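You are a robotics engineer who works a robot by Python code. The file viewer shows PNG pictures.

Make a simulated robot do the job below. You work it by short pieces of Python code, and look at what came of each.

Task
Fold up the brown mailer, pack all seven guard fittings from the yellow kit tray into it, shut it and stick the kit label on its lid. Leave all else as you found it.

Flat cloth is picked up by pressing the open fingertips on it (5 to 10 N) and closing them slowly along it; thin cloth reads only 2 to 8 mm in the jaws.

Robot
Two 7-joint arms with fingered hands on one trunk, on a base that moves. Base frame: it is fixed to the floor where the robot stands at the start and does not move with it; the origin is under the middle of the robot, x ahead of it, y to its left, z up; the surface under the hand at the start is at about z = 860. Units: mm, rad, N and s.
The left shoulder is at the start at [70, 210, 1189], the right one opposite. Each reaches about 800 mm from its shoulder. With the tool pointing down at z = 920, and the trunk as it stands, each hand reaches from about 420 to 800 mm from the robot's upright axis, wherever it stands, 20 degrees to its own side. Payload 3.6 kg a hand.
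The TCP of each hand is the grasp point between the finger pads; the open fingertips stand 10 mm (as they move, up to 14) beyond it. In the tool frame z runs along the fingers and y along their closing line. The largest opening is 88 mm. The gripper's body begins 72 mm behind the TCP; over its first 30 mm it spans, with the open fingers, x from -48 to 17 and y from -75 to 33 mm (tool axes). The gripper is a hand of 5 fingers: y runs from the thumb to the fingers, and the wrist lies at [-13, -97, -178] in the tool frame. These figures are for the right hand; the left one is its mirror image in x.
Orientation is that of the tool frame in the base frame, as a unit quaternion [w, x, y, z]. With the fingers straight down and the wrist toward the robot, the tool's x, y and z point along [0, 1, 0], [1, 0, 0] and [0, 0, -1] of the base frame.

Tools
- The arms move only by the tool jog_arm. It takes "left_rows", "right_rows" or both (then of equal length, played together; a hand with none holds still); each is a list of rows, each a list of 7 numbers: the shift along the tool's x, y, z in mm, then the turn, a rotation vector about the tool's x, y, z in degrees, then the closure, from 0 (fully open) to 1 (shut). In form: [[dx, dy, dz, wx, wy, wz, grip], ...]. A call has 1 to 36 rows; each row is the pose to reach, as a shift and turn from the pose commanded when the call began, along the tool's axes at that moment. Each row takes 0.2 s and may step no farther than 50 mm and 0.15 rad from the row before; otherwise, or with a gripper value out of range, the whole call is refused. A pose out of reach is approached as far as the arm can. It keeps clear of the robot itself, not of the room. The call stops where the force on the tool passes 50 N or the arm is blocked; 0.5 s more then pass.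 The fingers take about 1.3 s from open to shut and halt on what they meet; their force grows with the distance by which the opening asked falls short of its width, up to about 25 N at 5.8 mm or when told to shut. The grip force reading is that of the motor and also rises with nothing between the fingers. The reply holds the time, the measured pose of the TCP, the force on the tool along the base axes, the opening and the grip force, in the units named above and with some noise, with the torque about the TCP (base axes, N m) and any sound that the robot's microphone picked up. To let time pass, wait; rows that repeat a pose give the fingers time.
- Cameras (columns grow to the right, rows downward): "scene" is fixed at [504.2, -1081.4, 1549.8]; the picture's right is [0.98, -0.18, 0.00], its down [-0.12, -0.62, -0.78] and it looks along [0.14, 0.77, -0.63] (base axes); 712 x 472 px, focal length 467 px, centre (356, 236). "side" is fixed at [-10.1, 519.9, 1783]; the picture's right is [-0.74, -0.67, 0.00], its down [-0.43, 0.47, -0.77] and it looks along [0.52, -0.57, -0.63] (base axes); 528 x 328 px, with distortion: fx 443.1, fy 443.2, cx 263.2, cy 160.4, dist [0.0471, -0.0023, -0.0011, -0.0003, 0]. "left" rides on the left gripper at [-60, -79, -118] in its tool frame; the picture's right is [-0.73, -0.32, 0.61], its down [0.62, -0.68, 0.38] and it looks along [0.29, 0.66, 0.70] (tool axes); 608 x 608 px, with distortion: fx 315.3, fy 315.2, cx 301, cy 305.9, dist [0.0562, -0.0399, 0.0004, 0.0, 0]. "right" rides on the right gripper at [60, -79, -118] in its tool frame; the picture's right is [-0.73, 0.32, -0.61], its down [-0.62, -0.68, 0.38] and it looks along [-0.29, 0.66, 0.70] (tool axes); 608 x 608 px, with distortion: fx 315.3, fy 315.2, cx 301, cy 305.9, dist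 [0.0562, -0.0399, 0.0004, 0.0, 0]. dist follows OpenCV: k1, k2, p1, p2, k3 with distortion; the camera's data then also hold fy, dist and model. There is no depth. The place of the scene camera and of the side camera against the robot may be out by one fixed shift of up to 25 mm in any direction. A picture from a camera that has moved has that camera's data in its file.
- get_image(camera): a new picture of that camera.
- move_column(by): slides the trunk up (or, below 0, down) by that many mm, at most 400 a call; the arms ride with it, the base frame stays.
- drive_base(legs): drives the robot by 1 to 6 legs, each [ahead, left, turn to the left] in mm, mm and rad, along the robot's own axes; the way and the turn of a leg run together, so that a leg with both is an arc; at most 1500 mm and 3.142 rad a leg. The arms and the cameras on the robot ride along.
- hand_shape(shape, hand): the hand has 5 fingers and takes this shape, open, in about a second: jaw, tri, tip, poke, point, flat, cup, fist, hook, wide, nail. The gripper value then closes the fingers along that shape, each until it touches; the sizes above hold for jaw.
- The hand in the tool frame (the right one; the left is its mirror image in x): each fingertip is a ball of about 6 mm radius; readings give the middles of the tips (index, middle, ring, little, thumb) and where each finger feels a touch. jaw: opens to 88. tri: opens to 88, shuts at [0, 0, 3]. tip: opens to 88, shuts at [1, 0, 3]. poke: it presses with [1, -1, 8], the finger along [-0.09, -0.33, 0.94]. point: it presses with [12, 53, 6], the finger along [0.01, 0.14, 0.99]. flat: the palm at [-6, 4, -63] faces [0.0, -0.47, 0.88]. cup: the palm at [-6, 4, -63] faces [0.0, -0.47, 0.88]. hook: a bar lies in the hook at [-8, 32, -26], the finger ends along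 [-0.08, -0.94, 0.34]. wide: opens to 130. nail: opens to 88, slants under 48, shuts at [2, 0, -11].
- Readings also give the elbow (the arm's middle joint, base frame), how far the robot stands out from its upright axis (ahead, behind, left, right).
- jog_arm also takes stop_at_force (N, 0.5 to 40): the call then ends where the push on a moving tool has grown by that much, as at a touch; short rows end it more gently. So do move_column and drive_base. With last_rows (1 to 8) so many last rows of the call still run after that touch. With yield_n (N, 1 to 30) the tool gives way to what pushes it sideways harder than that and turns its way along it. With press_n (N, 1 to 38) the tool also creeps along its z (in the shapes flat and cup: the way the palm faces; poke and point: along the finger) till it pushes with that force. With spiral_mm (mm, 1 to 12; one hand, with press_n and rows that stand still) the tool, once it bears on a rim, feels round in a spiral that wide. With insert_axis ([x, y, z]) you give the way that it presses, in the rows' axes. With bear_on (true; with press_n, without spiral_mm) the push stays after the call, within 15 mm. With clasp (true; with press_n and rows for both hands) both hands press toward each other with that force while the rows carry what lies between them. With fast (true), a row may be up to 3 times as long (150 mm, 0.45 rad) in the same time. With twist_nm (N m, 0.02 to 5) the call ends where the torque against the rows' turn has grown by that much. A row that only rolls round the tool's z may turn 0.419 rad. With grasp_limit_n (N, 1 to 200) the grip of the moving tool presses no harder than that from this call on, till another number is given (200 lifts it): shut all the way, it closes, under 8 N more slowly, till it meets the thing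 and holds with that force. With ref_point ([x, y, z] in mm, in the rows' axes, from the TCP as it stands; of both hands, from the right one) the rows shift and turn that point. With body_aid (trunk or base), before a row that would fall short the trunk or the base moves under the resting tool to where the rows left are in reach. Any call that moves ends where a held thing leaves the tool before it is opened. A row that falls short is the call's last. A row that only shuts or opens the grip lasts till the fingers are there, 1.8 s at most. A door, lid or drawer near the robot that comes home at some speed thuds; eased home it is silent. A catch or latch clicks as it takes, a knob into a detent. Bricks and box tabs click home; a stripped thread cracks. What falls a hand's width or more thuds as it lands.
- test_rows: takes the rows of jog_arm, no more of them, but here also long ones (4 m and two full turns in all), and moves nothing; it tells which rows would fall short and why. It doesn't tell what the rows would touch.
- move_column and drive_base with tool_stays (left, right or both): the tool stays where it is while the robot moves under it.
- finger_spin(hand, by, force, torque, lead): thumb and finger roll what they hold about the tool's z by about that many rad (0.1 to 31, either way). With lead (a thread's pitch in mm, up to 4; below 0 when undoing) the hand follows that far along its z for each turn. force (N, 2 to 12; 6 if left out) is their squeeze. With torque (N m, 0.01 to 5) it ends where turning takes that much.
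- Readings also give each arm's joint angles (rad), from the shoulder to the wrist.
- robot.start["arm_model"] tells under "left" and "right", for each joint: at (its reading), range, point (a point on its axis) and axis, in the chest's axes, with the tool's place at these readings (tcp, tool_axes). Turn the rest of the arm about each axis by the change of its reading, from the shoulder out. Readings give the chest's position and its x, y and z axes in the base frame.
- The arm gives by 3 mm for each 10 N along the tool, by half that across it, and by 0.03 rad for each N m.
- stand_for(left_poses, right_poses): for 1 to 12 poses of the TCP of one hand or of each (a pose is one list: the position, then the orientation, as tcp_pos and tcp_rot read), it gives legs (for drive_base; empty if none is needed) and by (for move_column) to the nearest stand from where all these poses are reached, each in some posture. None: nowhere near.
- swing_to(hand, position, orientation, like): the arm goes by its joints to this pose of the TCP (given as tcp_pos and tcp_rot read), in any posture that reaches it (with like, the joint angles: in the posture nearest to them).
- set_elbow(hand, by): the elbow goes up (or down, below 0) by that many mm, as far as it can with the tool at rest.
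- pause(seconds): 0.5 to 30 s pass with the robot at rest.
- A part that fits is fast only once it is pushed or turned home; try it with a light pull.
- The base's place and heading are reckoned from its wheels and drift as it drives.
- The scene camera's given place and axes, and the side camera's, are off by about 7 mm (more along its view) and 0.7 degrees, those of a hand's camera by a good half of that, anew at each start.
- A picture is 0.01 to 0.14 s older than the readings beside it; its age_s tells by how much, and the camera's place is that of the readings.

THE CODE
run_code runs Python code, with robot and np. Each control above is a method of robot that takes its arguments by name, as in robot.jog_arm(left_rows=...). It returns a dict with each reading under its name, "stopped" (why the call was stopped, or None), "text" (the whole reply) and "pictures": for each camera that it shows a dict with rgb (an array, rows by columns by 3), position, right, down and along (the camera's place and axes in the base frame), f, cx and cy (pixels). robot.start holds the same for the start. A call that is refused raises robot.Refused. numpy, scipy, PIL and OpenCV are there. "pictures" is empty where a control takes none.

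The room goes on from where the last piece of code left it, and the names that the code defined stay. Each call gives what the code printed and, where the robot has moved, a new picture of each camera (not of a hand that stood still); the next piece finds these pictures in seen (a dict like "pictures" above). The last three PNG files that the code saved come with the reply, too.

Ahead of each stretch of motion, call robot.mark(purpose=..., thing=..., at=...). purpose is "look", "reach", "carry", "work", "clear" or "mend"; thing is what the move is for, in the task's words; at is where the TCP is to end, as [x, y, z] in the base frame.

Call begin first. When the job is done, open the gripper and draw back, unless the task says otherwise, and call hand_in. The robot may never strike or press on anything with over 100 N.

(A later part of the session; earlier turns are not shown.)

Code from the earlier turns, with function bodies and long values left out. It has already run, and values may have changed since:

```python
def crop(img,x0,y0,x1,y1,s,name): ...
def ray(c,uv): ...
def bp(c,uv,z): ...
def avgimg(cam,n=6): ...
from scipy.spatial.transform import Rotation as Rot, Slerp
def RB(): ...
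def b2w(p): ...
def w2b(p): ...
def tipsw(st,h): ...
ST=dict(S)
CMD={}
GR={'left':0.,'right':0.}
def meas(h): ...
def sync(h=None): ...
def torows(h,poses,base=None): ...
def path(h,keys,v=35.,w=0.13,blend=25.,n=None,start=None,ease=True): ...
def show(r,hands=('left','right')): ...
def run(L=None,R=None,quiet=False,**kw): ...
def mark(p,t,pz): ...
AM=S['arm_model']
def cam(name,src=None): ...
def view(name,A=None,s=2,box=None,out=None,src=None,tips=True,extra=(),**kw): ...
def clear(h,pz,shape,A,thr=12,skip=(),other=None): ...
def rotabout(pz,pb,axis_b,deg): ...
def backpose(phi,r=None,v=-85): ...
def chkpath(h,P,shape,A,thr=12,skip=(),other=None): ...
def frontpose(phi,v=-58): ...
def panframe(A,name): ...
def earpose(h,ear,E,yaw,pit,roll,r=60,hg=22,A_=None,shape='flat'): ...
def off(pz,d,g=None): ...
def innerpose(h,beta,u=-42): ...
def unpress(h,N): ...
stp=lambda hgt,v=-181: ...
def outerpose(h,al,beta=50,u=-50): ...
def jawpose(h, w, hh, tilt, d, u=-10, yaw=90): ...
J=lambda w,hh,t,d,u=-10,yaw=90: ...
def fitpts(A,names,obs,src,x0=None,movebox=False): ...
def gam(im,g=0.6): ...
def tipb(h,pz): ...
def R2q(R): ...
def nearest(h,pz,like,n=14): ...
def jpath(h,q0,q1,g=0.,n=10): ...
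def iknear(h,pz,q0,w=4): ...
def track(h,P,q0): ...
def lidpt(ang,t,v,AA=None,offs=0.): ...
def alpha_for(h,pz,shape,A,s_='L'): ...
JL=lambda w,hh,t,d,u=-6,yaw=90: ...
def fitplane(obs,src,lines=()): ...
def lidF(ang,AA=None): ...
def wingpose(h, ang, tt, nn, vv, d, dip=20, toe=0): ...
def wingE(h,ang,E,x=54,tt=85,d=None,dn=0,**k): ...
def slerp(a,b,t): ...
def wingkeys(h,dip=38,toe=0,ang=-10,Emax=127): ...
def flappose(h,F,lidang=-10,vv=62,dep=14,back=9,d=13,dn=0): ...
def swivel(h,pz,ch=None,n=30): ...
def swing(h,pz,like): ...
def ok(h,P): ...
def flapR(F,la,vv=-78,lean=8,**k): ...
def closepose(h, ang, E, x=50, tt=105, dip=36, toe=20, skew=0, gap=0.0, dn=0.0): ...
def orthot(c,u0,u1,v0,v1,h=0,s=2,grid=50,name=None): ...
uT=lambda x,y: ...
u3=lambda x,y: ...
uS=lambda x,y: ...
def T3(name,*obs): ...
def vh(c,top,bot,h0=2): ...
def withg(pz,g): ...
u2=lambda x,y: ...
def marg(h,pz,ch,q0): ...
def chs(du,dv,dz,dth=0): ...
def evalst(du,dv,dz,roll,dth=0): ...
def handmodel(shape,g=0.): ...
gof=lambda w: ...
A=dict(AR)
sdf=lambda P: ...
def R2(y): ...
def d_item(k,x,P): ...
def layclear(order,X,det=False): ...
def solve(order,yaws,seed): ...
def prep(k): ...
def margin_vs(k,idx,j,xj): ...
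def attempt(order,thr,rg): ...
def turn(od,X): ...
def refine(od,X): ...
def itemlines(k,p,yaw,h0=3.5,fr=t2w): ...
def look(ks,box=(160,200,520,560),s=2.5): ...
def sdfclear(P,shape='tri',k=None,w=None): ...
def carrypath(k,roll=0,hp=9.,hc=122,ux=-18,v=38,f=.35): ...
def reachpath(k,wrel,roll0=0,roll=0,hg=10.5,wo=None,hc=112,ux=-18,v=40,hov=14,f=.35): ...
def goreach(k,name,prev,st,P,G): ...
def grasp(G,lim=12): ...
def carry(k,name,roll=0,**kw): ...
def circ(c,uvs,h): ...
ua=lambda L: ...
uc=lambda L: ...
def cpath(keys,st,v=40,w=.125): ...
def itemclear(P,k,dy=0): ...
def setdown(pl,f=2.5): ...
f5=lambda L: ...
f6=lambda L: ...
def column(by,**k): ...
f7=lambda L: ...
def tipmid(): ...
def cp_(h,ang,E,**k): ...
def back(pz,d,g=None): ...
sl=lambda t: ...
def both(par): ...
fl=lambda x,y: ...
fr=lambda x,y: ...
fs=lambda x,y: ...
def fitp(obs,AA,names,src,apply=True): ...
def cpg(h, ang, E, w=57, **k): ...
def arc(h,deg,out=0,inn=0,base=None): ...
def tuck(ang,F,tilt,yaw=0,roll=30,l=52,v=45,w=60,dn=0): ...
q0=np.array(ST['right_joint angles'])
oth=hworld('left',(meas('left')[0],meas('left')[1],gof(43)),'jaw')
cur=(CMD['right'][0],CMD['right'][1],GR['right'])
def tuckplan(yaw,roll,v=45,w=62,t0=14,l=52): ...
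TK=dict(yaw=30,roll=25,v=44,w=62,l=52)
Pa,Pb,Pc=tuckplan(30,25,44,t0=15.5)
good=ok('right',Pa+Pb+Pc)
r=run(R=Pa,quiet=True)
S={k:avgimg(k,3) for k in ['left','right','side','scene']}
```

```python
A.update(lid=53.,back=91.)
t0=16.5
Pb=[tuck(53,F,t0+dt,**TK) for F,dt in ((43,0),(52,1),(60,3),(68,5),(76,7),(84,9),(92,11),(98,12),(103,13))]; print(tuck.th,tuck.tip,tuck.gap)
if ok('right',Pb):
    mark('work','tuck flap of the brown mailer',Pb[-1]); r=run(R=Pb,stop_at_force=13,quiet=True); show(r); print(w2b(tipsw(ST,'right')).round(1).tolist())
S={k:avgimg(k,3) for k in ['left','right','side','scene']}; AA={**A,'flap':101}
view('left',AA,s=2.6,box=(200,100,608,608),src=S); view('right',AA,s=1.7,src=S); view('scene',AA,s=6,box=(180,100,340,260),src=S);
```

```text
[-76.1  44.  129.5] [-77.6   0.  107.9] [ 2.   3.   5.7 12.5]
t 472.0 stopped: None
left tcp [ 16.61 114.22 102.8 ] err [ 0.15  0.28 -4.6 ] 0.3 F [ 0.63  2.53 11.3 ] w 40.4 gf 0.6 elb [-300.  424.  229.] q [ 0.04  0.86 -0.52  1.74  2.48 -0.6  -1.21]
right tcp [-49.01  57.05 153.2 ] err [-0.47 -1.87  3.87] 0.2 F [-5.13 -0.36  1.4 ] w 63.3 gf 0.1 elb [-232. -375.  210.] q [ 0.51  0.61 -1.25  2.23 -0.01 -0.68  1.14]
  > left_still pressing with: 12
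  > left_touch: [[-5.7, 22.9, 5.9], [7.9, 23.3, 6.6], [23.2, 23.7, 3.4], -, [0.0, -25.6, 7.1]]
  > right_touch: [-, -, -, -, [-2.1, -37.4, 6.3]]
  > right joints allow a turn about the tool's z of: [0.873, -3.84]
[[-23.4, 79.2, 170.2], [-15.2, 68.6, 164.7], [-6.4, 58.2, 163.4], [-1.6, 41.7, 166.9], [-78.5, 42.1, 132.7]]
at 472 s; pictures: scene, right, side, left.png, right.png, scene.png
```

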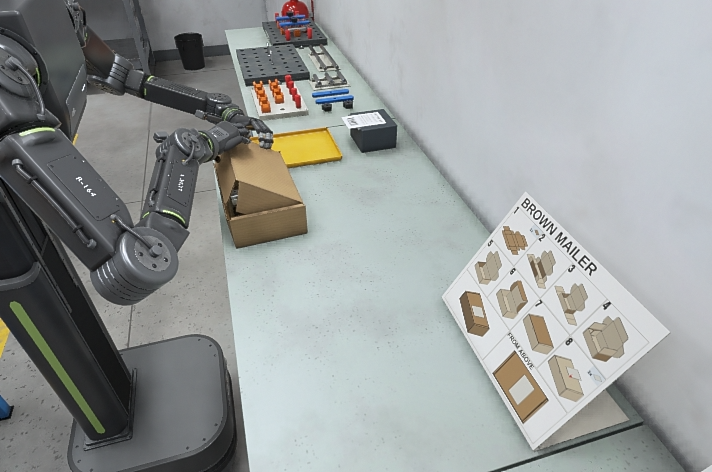

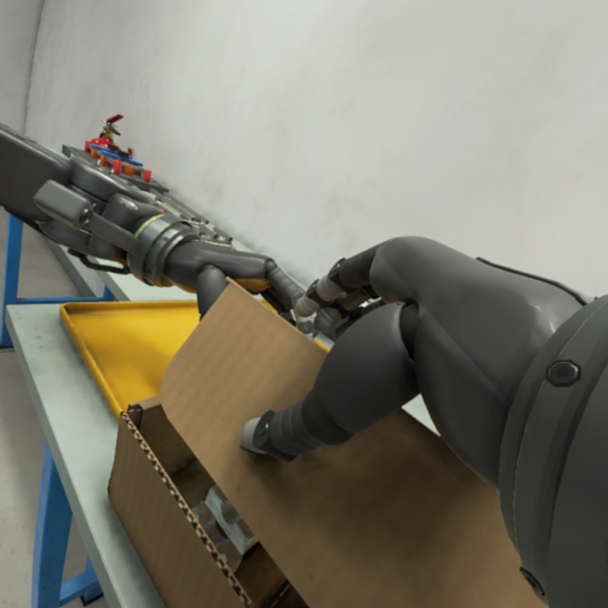

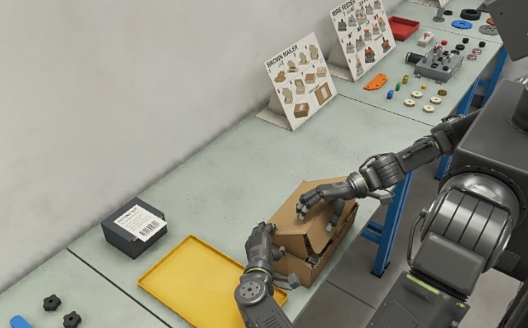

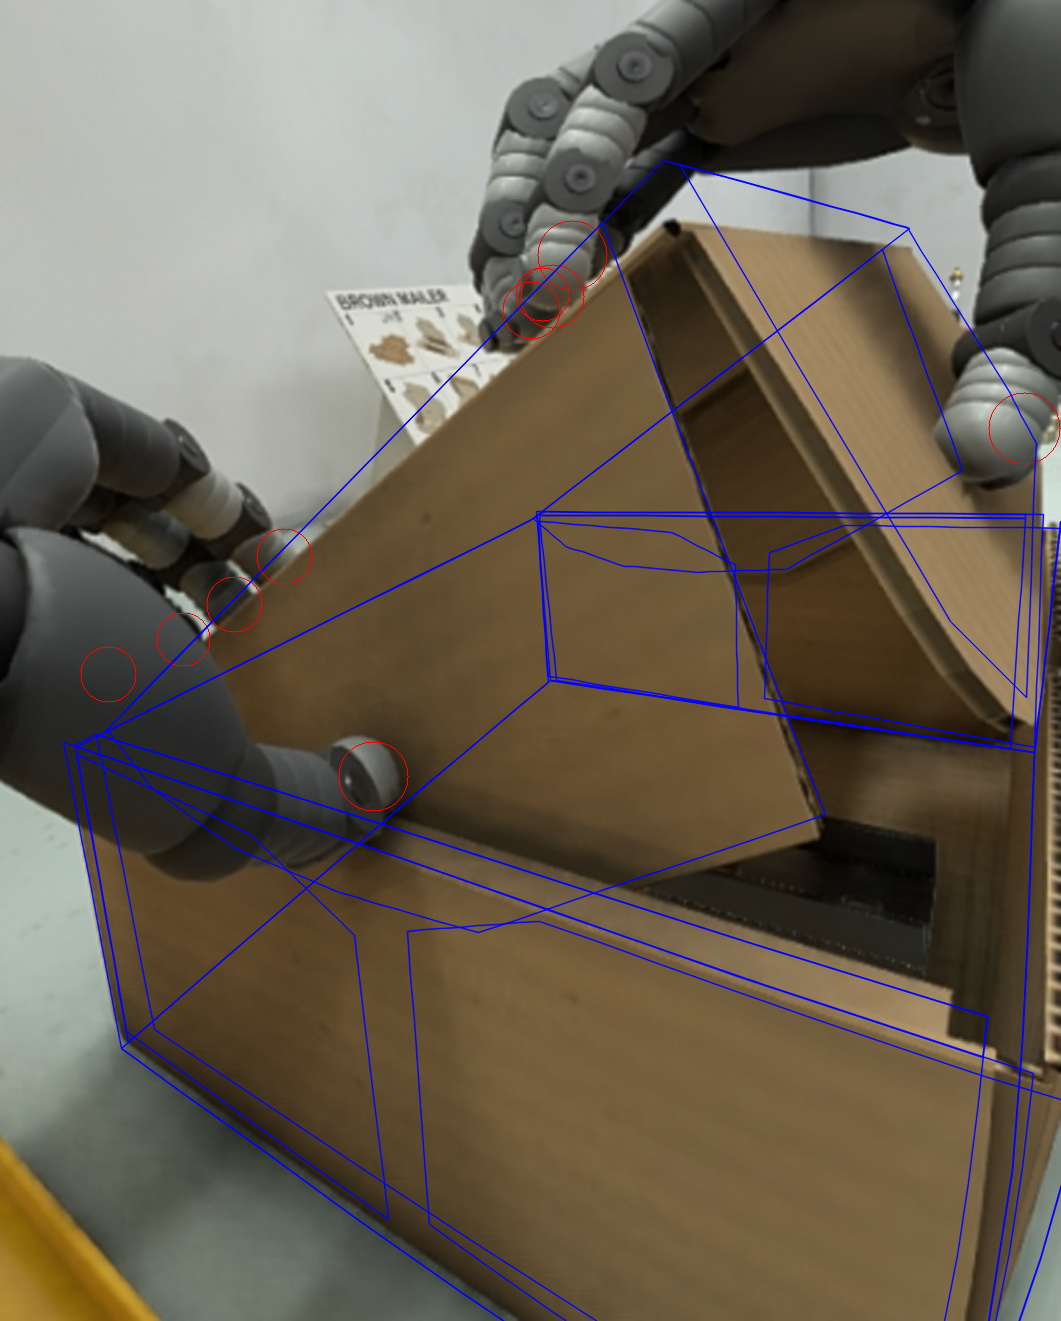

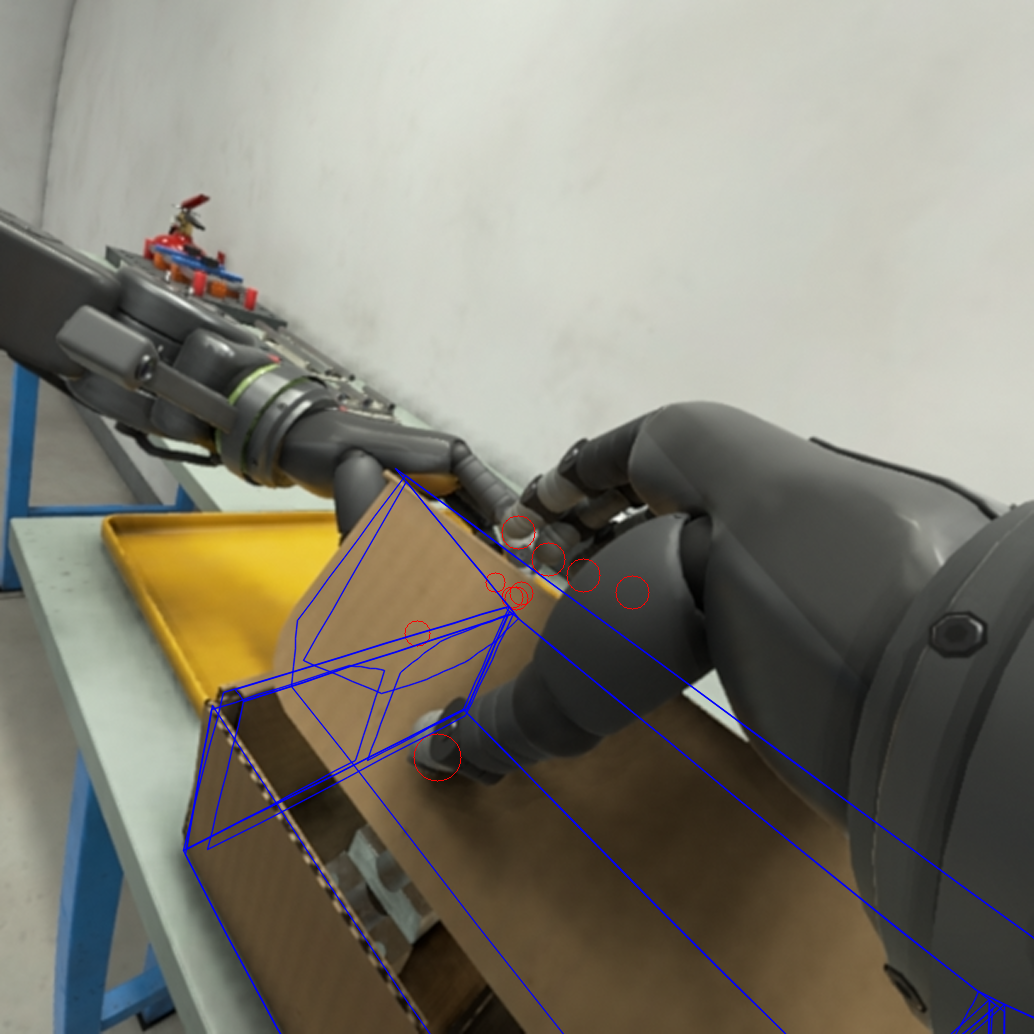

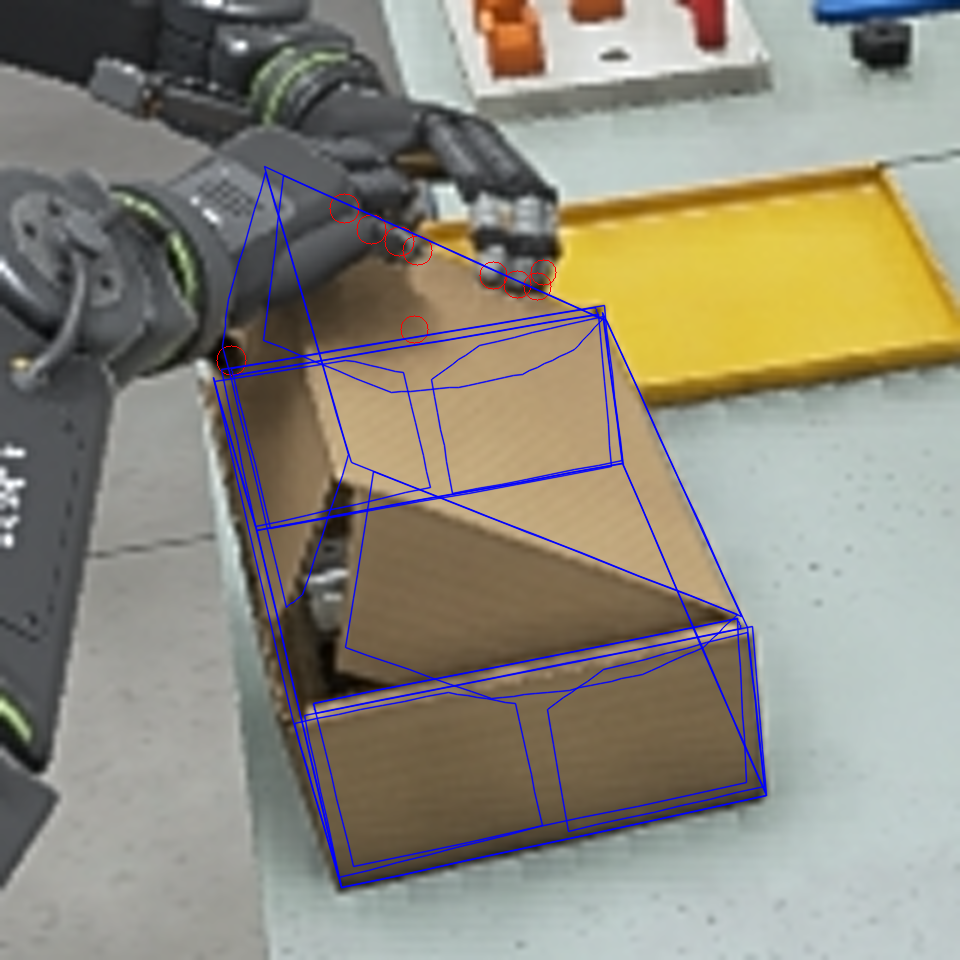

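```python
fl=lambda x,y:((x+.5)/2.6-.5+200,(y+.5)/2.6-.5+100); fr=lambda x,y:((x+.5)/1.7-.5,(y+.5)/1.7-.5); fc=lambda x,y:((x+.5)/6-.5+180,(y+.5)/6-.5+100)
cl_,cr_,cs_=cam('left',S),cam('right',S),cam('scene',S)
def onv(c,uv,v):
    t,d=ray(c,uv); t=w2b(t); d=d[0]@RB(); return (t+d*(v-t[1])/d[1]).round(1)
print('L cam: lid corner',onv(cl_,fl(672,227),117.5),'far',onv(cl_,fl(908,248),-117.5),'flap tip',onv(cl_,fl(1033,724),92),'flap side',onv(cl_,fl(900,610),112),'front top near',onv(cl_,fl(1052,1062),125.5),'far',onv(cl_,fl(1053,526),-125.5))
print('R cam: lid corner',onv(cr_,fr(388,474),117.5),'flap tip',onv(cr_,fr(285,712),92),'front top',onv(cr_,fr(208,703),125.5))
print('scene: lid corner',onv(cs_,fc(335,480),-117.5),'flap tip',onv(cs_,fc(286,622),-95),'front top',onv(cs_,fc(288,720),-125.5),'hinge',onv(cs_,fc(738,617),-117.5))
def onh(c,uv,h): return w2b(bp(c,uv,860+h)).round(1)
for h in (96,100): print(h,'flap edge',[onh(cr_,fr(*p),h).tolist() for p in ((300,730),(400,862),(500,990))])
print('front edge',[onh(cr_,fr(*p),81).tolist() for p in ((230,735),(320,872),(410,1010))])
```

```text
L cam: lid corner [-49.8 117.5 167.4] far [ -49.  -117.5  168.7] flap tip [-80.6  92.  103.2] flap side [-69.5 112.  122.9] front top near [-83.4 125.5  82.2] far [ -84.5 -125.5   78.7]
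R cam: lid corner [-51.1 117.5 172.2] flap tip [-84.2  92.  105.7] front top [-87.7 125.5  81.7]
scene: lid corner [ -55.5 -117.5  169. ] flap tip [-80.8 -95.  100.6] front top [ -87.7 -125.5   79.9] hinge [  79.3 -117.5   80. ]
96 flap edge [[-77.4, 91.0, 96.0], [-76.9, 40.3, 96.0], [-76.1, 3.4, 96.0]]
100 flap edge [[-80.1, 88.1, 100.0], [-79.7, 38.9, 100.0], [-78.8, 3.0, 100.0]]
front edge [[-87.1, 110.3, 81.0], [-86.9, 56.2, 81.0], [-87.0, 16.4, 81.0]]
at 472 s; pictures: none, as the robot has not moved
```

```python
C=(CMD['right'][0],CMD['right'][1],GR['right']); th=w2b(C[0]+C[1]@[0,-37,2])
def mv(d,rot): return off(rotabout(C,th,[0,1,0],rot),d)   # +rot lowers the fingers
P=[mv([1.2,0,-6],1),mv([0.8,0,-14],2),mv([0,0,-22],3),mv([-1.5,0,-29],3.7),mv([-2.3,0,-34],4)]
if ok('right',P):
    r=run(R=P,stop_at_force=8,quiet=True); show(r); print(w2b(tipsw(ST,'right')).round(1).tolist())
S={k:avgimg(k,3) for k in ['left','right','side','scene']}
crop(S['left']['rgb'],200,100,608,608,2.6,'a.png'); crop(S['right']['rgb'],60,260,400,608,3,'b.png'); crop(S['scene']['rgb'],180,100,340,260,6,'c.png')
```

```text
t 474.1 stopped: None
left tcp [ 17.21 115.33 101.4 ] err [ 0.74  1.4  -6.  ] 0.5 F [ 4.7   0.84 18.4 ] w 55.5 gf 0.0 elb [-299.  425.  228.] q [ 0.04  0.85 -0.52  1.73  2.48 -0.6  -1.2 ]
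right tcp [-50.42  56.48 116.9 ] err [-0.89 -2.44  3.54] 0.7 F [-3.25  1.15  2.8 ] w 61.0 gf 0.0 elb [-239. -377.  207.] q [ 0.47  0.61 -1.27  2.14 -0.02 -0.61  1.17]
  > left_still pressing with: 12
  > left_touch: [-, -, -, -, [0.1, -26.8, 7.5]]
  > right_touch: [-, [-10.5, 33.4, 6.4], -, -, [-2.9, -33.2, 3.1]]
  > right joints allow a turn about the tool's z of: [1.047, -4.189]
[[-23.7, 78.4, 132.3], [-15.9, 67.8, 126.4], [-7.2, 57.3, 124.5], [-1.5, 41.9, 127.5], [-79.4, 42.1, 98.7]]
at 474 s; pictures: scene, right, left, side, a.png, b.png, c.png
```

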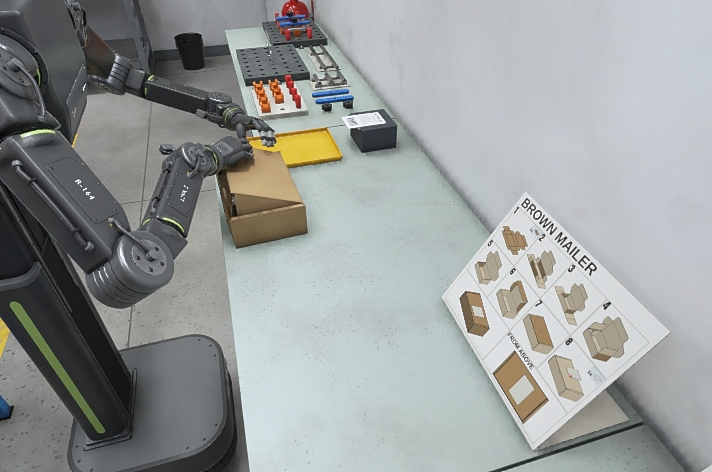

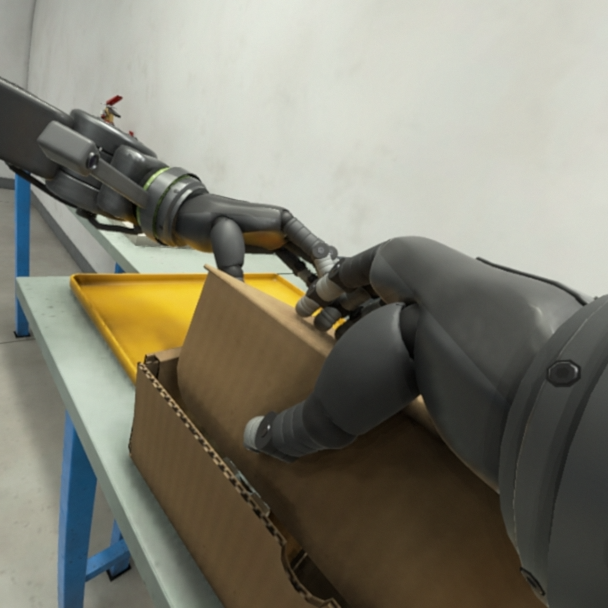

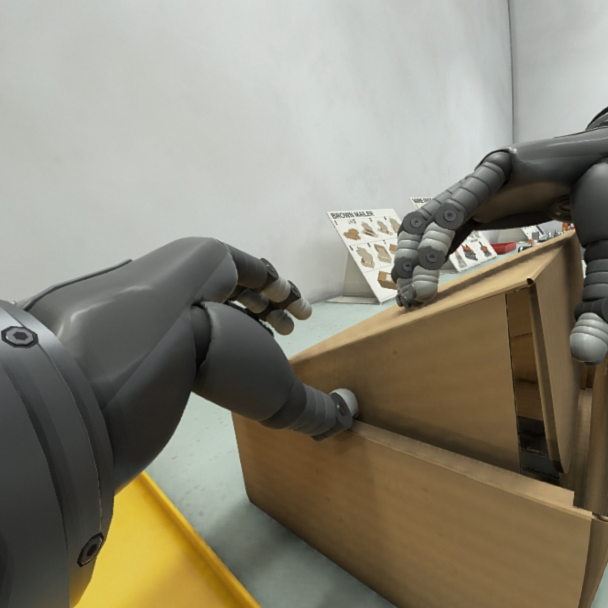

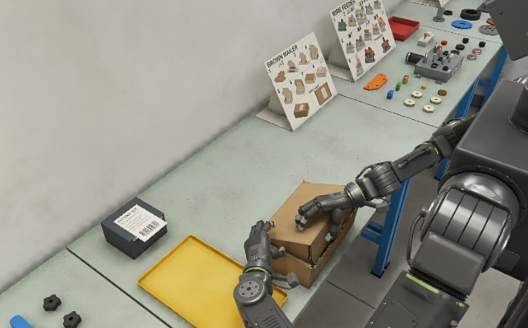

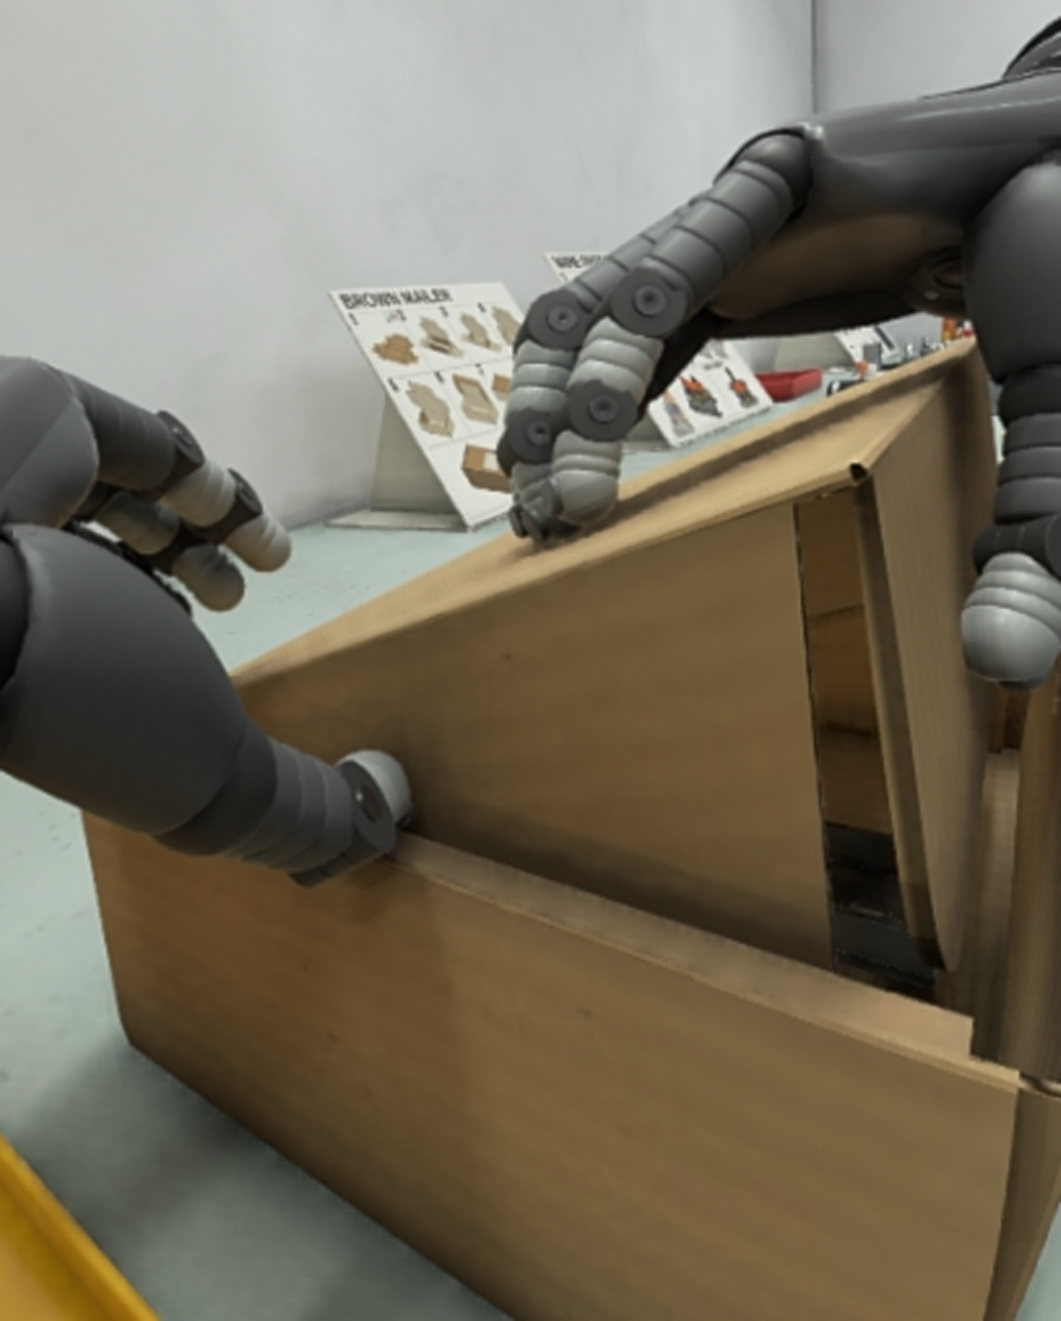

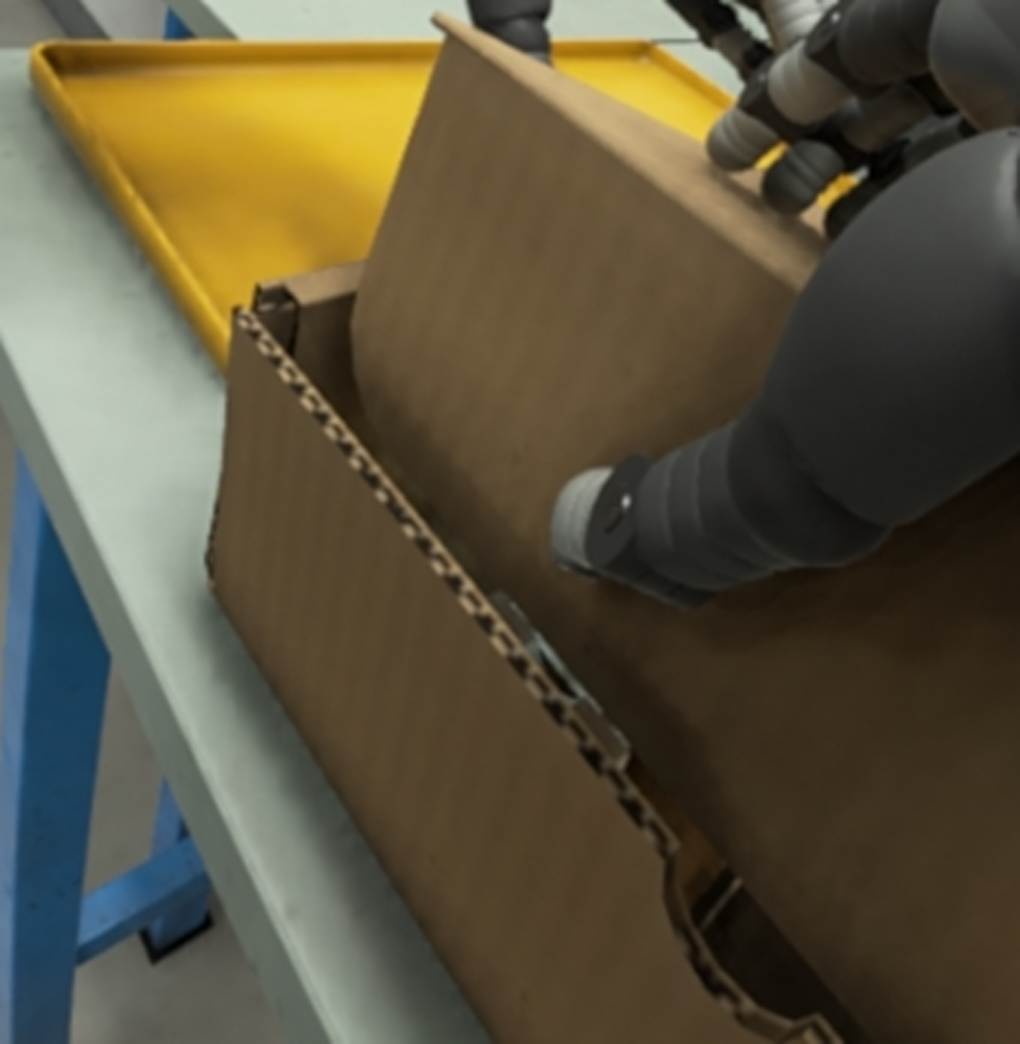

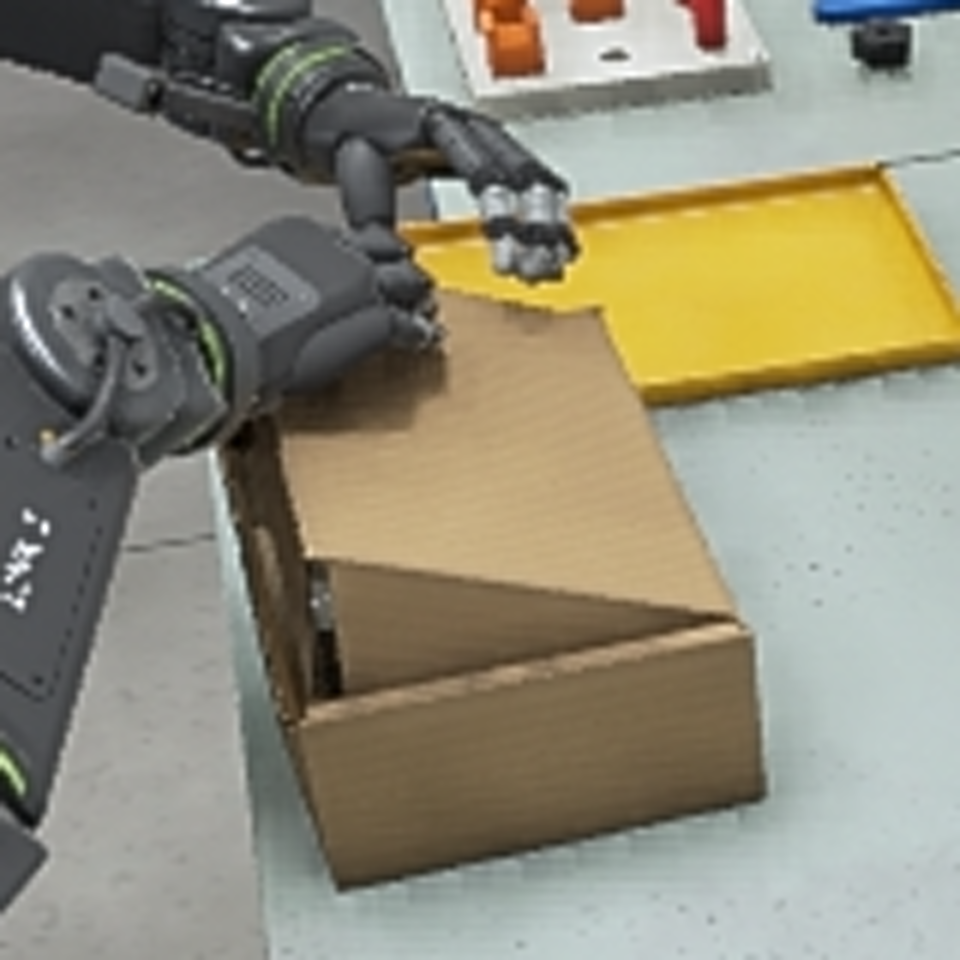

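```python
C=(CMD['right'][0],CMD['right'][1],GR['right'])
P=[off(C,[-7,0,-2]),off(C,[-15,0,-3.5]),off(C,[-21,0,-6])]
r=run(R=P,stop_at_force=10,quiet=True); show(r); print(w2b(tipsw(ST,'right')).round(1).tolist())
if not r['stopped']:
    unpress('left',float(np.array(ST['left_contact_force'])[2])*0); sync('left')
    CL=(CMD['left'][0],CMD['left'][1],GR['left']); print(GR)
    S={k:avgimg(k,3) for k in ['left','right']}
    crop(S['left']['rgb'],200,100,608,608,2.6,'a.png'); crop(S['right']['rgb'],60,260,400,608,3,'b.png')
```

```text
t 475.9 stopped: None
left tcp [ 15.73 111.93 107.1 ] err [-0.74 -2.01 -0.3 ] 0.6 F [ 2.53 -3.06 10.4 ] w 57.9 gf 0.1 elb [-298.  426.  228.] q [ 0.04  0.86 -0.52  1.75  2.47 -0.58 -1.19]
right tcp [-66.45  55.81 111.6 ] err [ 4.08 -3.11  4.24] 0.9 F [ 3.91 -0.25  3.6 ] w 63.5 gf 0.1 elb [-257. -374.  196.] q [ 0.41  0.61 -1.26  2.17 -0.09 -0.62  1.17]
  > left_still pressing with: 12
  > left_touch: [-, -, -, -, [3.8, -33.6, 2.3]]
  > right_touch: [-, [-13.7, 38.3, 8.7], [-23.8, 36.1, 3.0], -, -]
  > right joints allow a turn about the tool's z of: [1.047, -4.014]
[[-39.8, 77.7, 127.2], [-29.3, 67.2, 122.9], [-23.3, 56.6, 119.4], [-16.9, 41.6, 122.8], [-94.7, 41.2, 92.6]]
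{'left': 0.3522727272727273, 'right': 0.29545454545454547}
at 476 s; pictures: scene, right, left, side, a.png, b.png
```

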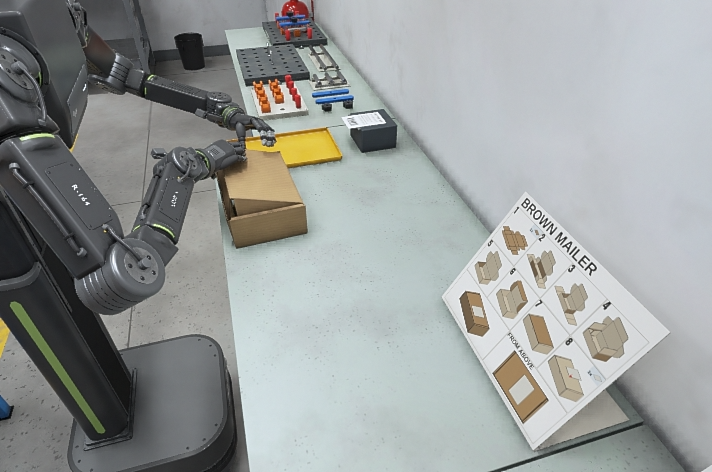

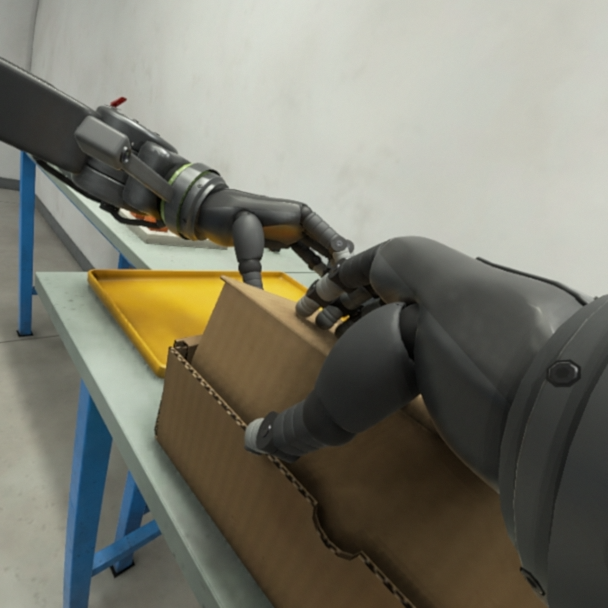

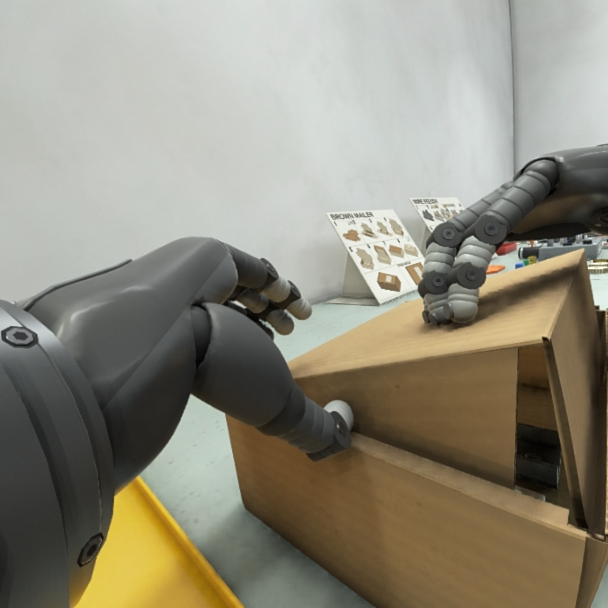

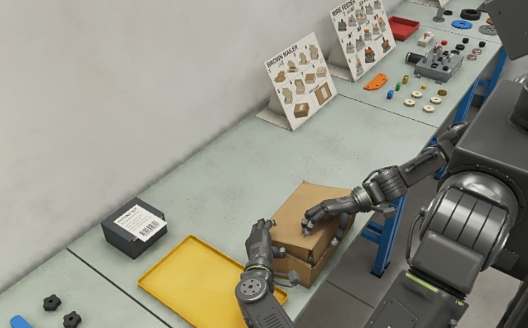

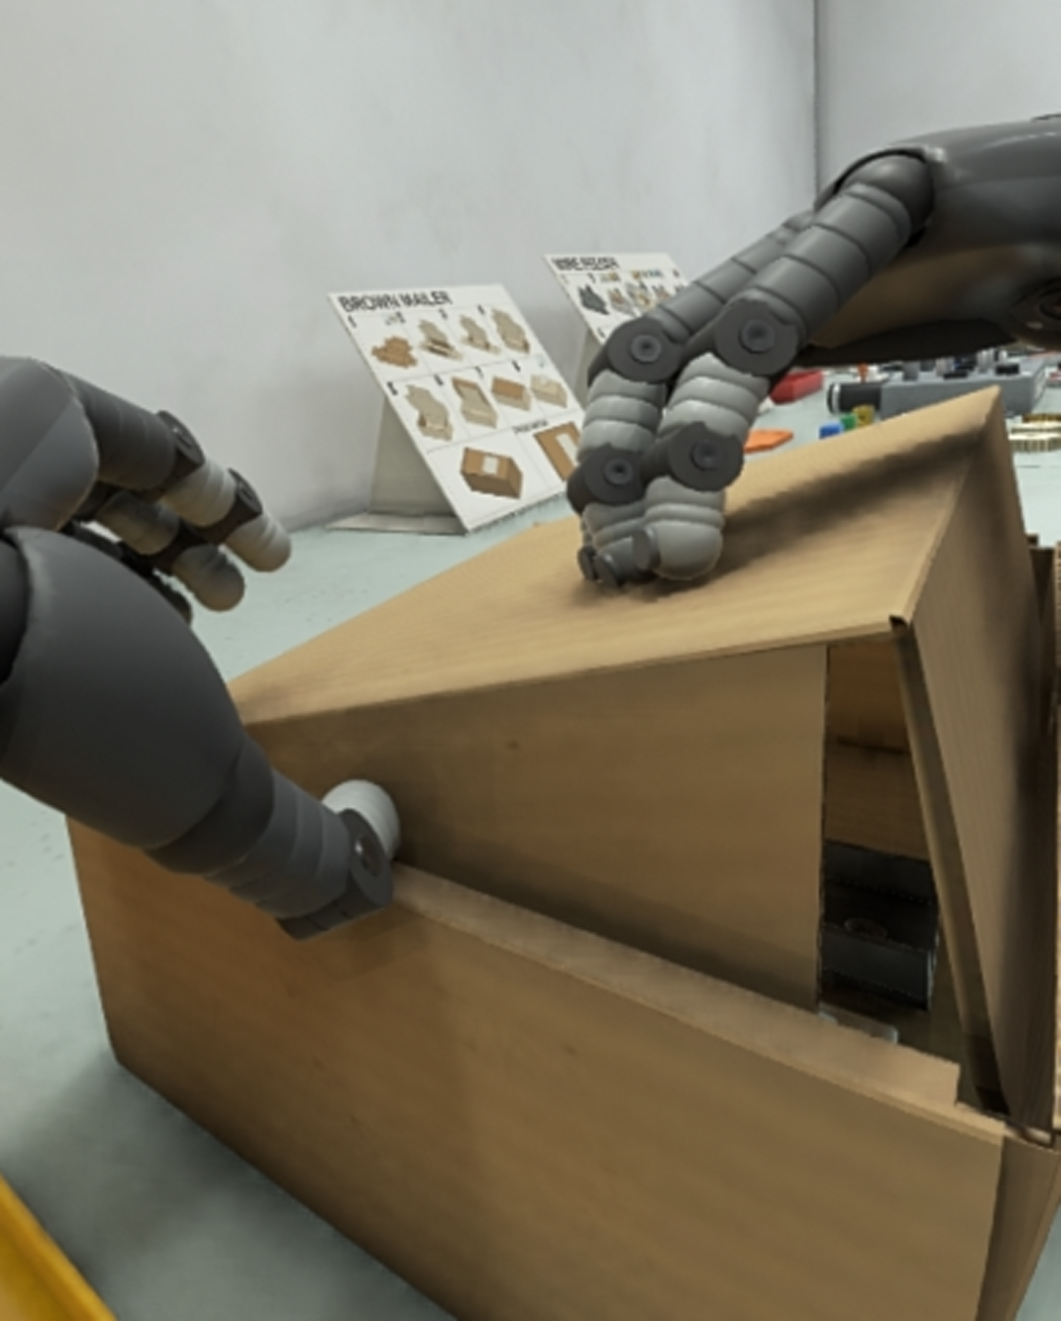

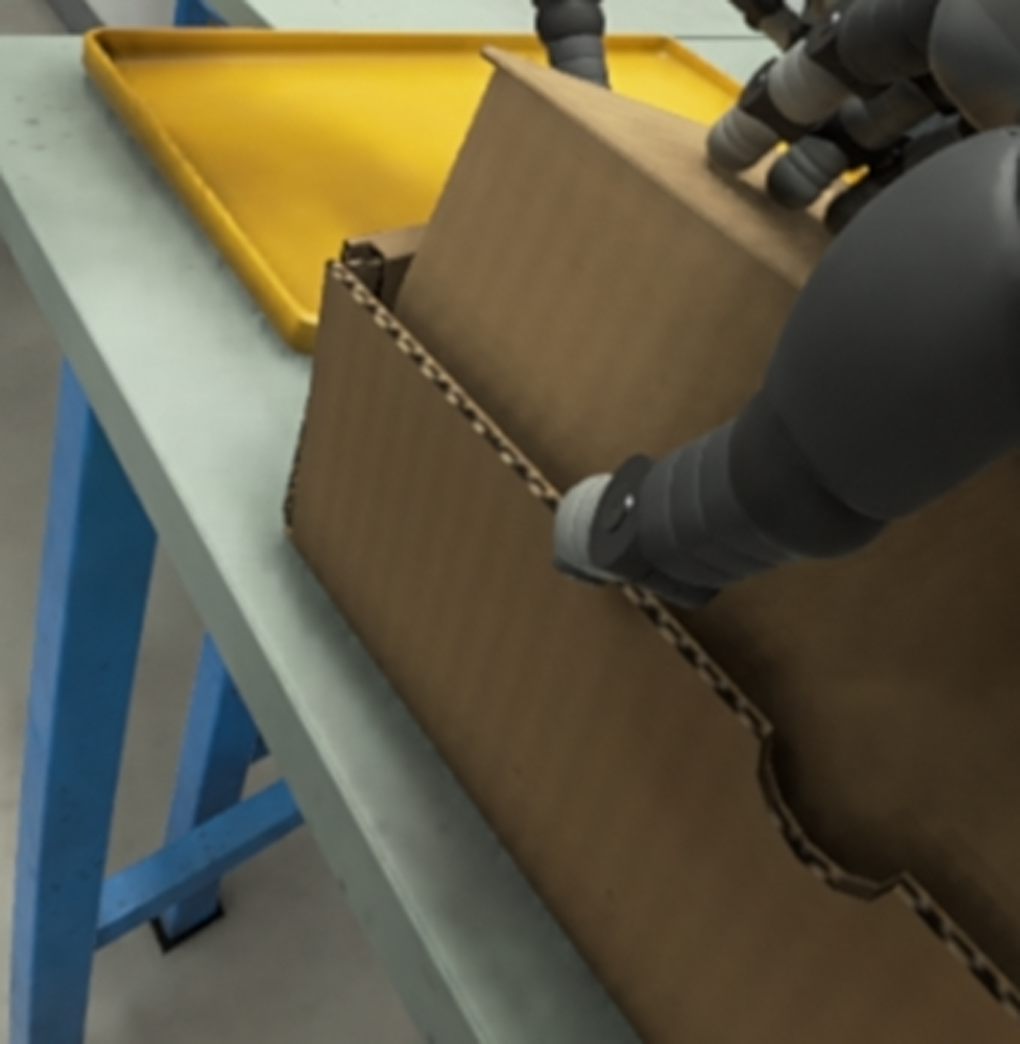

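```python
unpress('left',0); CMD['left']=(meas('left')[0]+[0,0,-4],meas('left')[1])
CL=(meas('left')[0],meas('left')[1],gof(60)); C=(CMD['right'][0],CMD['right'][1],gof(75))
PR=[off(C,[1,0,-2]),off(C,[1,0,-6]),off(C,[1,0,-11]),off(C,[1,0,-17]),off(C,[1,0,-23])]
PL=[off(CL,[0,0,0]),off(CL,[0,3,6]),off(CL,[3,14,16]),off(CL,[8,32,24]),off(CL,[14,50,28])]
if ok('right',PR+[off(C,[0,0,-42])]) and ok('left',PL):
    mark('work','lid of the brown mailer',off(C,[0,0,-33])); r=run(L=PL,R=PR); print(w2b(tipsw(ST,'right')).round(1).tolist())
    if not r['stopped']:
        r=run(R=[off(C,[0.5,0,-d]) for d in (27,31,35,38,41,44)],stop_at_force=12); print(w2b(tipsw(ST,'right')).round(1).tolist())
S={k:avgimg(k,3) for k in ['left','right','side','scene']}
crop(S['left']['rgb'],200,200,608,608,2.6,'a.png'); crop(S['right']['rgb'],60,220,400,608,3,'b.png'); crop(S['scene']['rgb'],180,100,340,260,6,'c.png')
```

```text
t 478.3 stopped: None
left tcp [ 29.63 164.76 134.6 ] err [-0.1   2.83 -0.5 ] 0.3 F [-0.49 -0.53 -0.7 ] w 59.7 gf 0.1 elb [-303.  444.  248.] q [ 0.01  0.93 -0.37  1.73  2.48 -0.71 -1.12]
right tcp [-66.66  57.57  87.5 ] err [ 2.86 -1.35  3.14] 0.8 F [-0.76  0.33  2.9 ] w 75.0 gf 0.0 elb [-266. -370.  194.] q [ 0.36  0.6  -1.25  2.1  -0.14 -0.55  1.17]
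  > right_touch: [-, [-13.4, 43.5, 8.8], [-24.1, 42.9, 4.0], -, -]
  > left joints allow a turn about the tool's z of: [0.873, -0.524]
  > right joints allow a turn about the tool's z of: [1.222, -4.189]
[[-34.8, 81.6, 106.9], [-26.2, 70.9, 100.0], [-17.6, 60.6, 97.7], [-13.8, 44.1, 102.0], [-101.2, 40.9, 65.7]]
t 480.0 stopped: None
right tcp [-68.31  55.01  71.1 ] err [ 1.72 -3.92  7.74] 1.3 F [-3.73 -1.1  11.8 ] w 75.1 gf 0.0 elb [-271. -367.  189.] q [ 0.34  0.6  -1.26  2.04 -0.2  -0.48  1.21]
  > right_touch: [-, [-12.1, 46.7, 9.7], [-24.5, 47.7, 5.3], -, -]
  > right joints allow a turn about the tool's z of: [1.222, -4.538]
[[-36.7, 79.0, 90.9], [-28.0, 69.3, 85.3], [-20.4, 59.3, 83.9], [-15.5, 40.9, 86.3], [-102.6, 38.4, 49.0]]
at 480 s; pictures: scene, right, left, side, a.png, b.png, c.png
```

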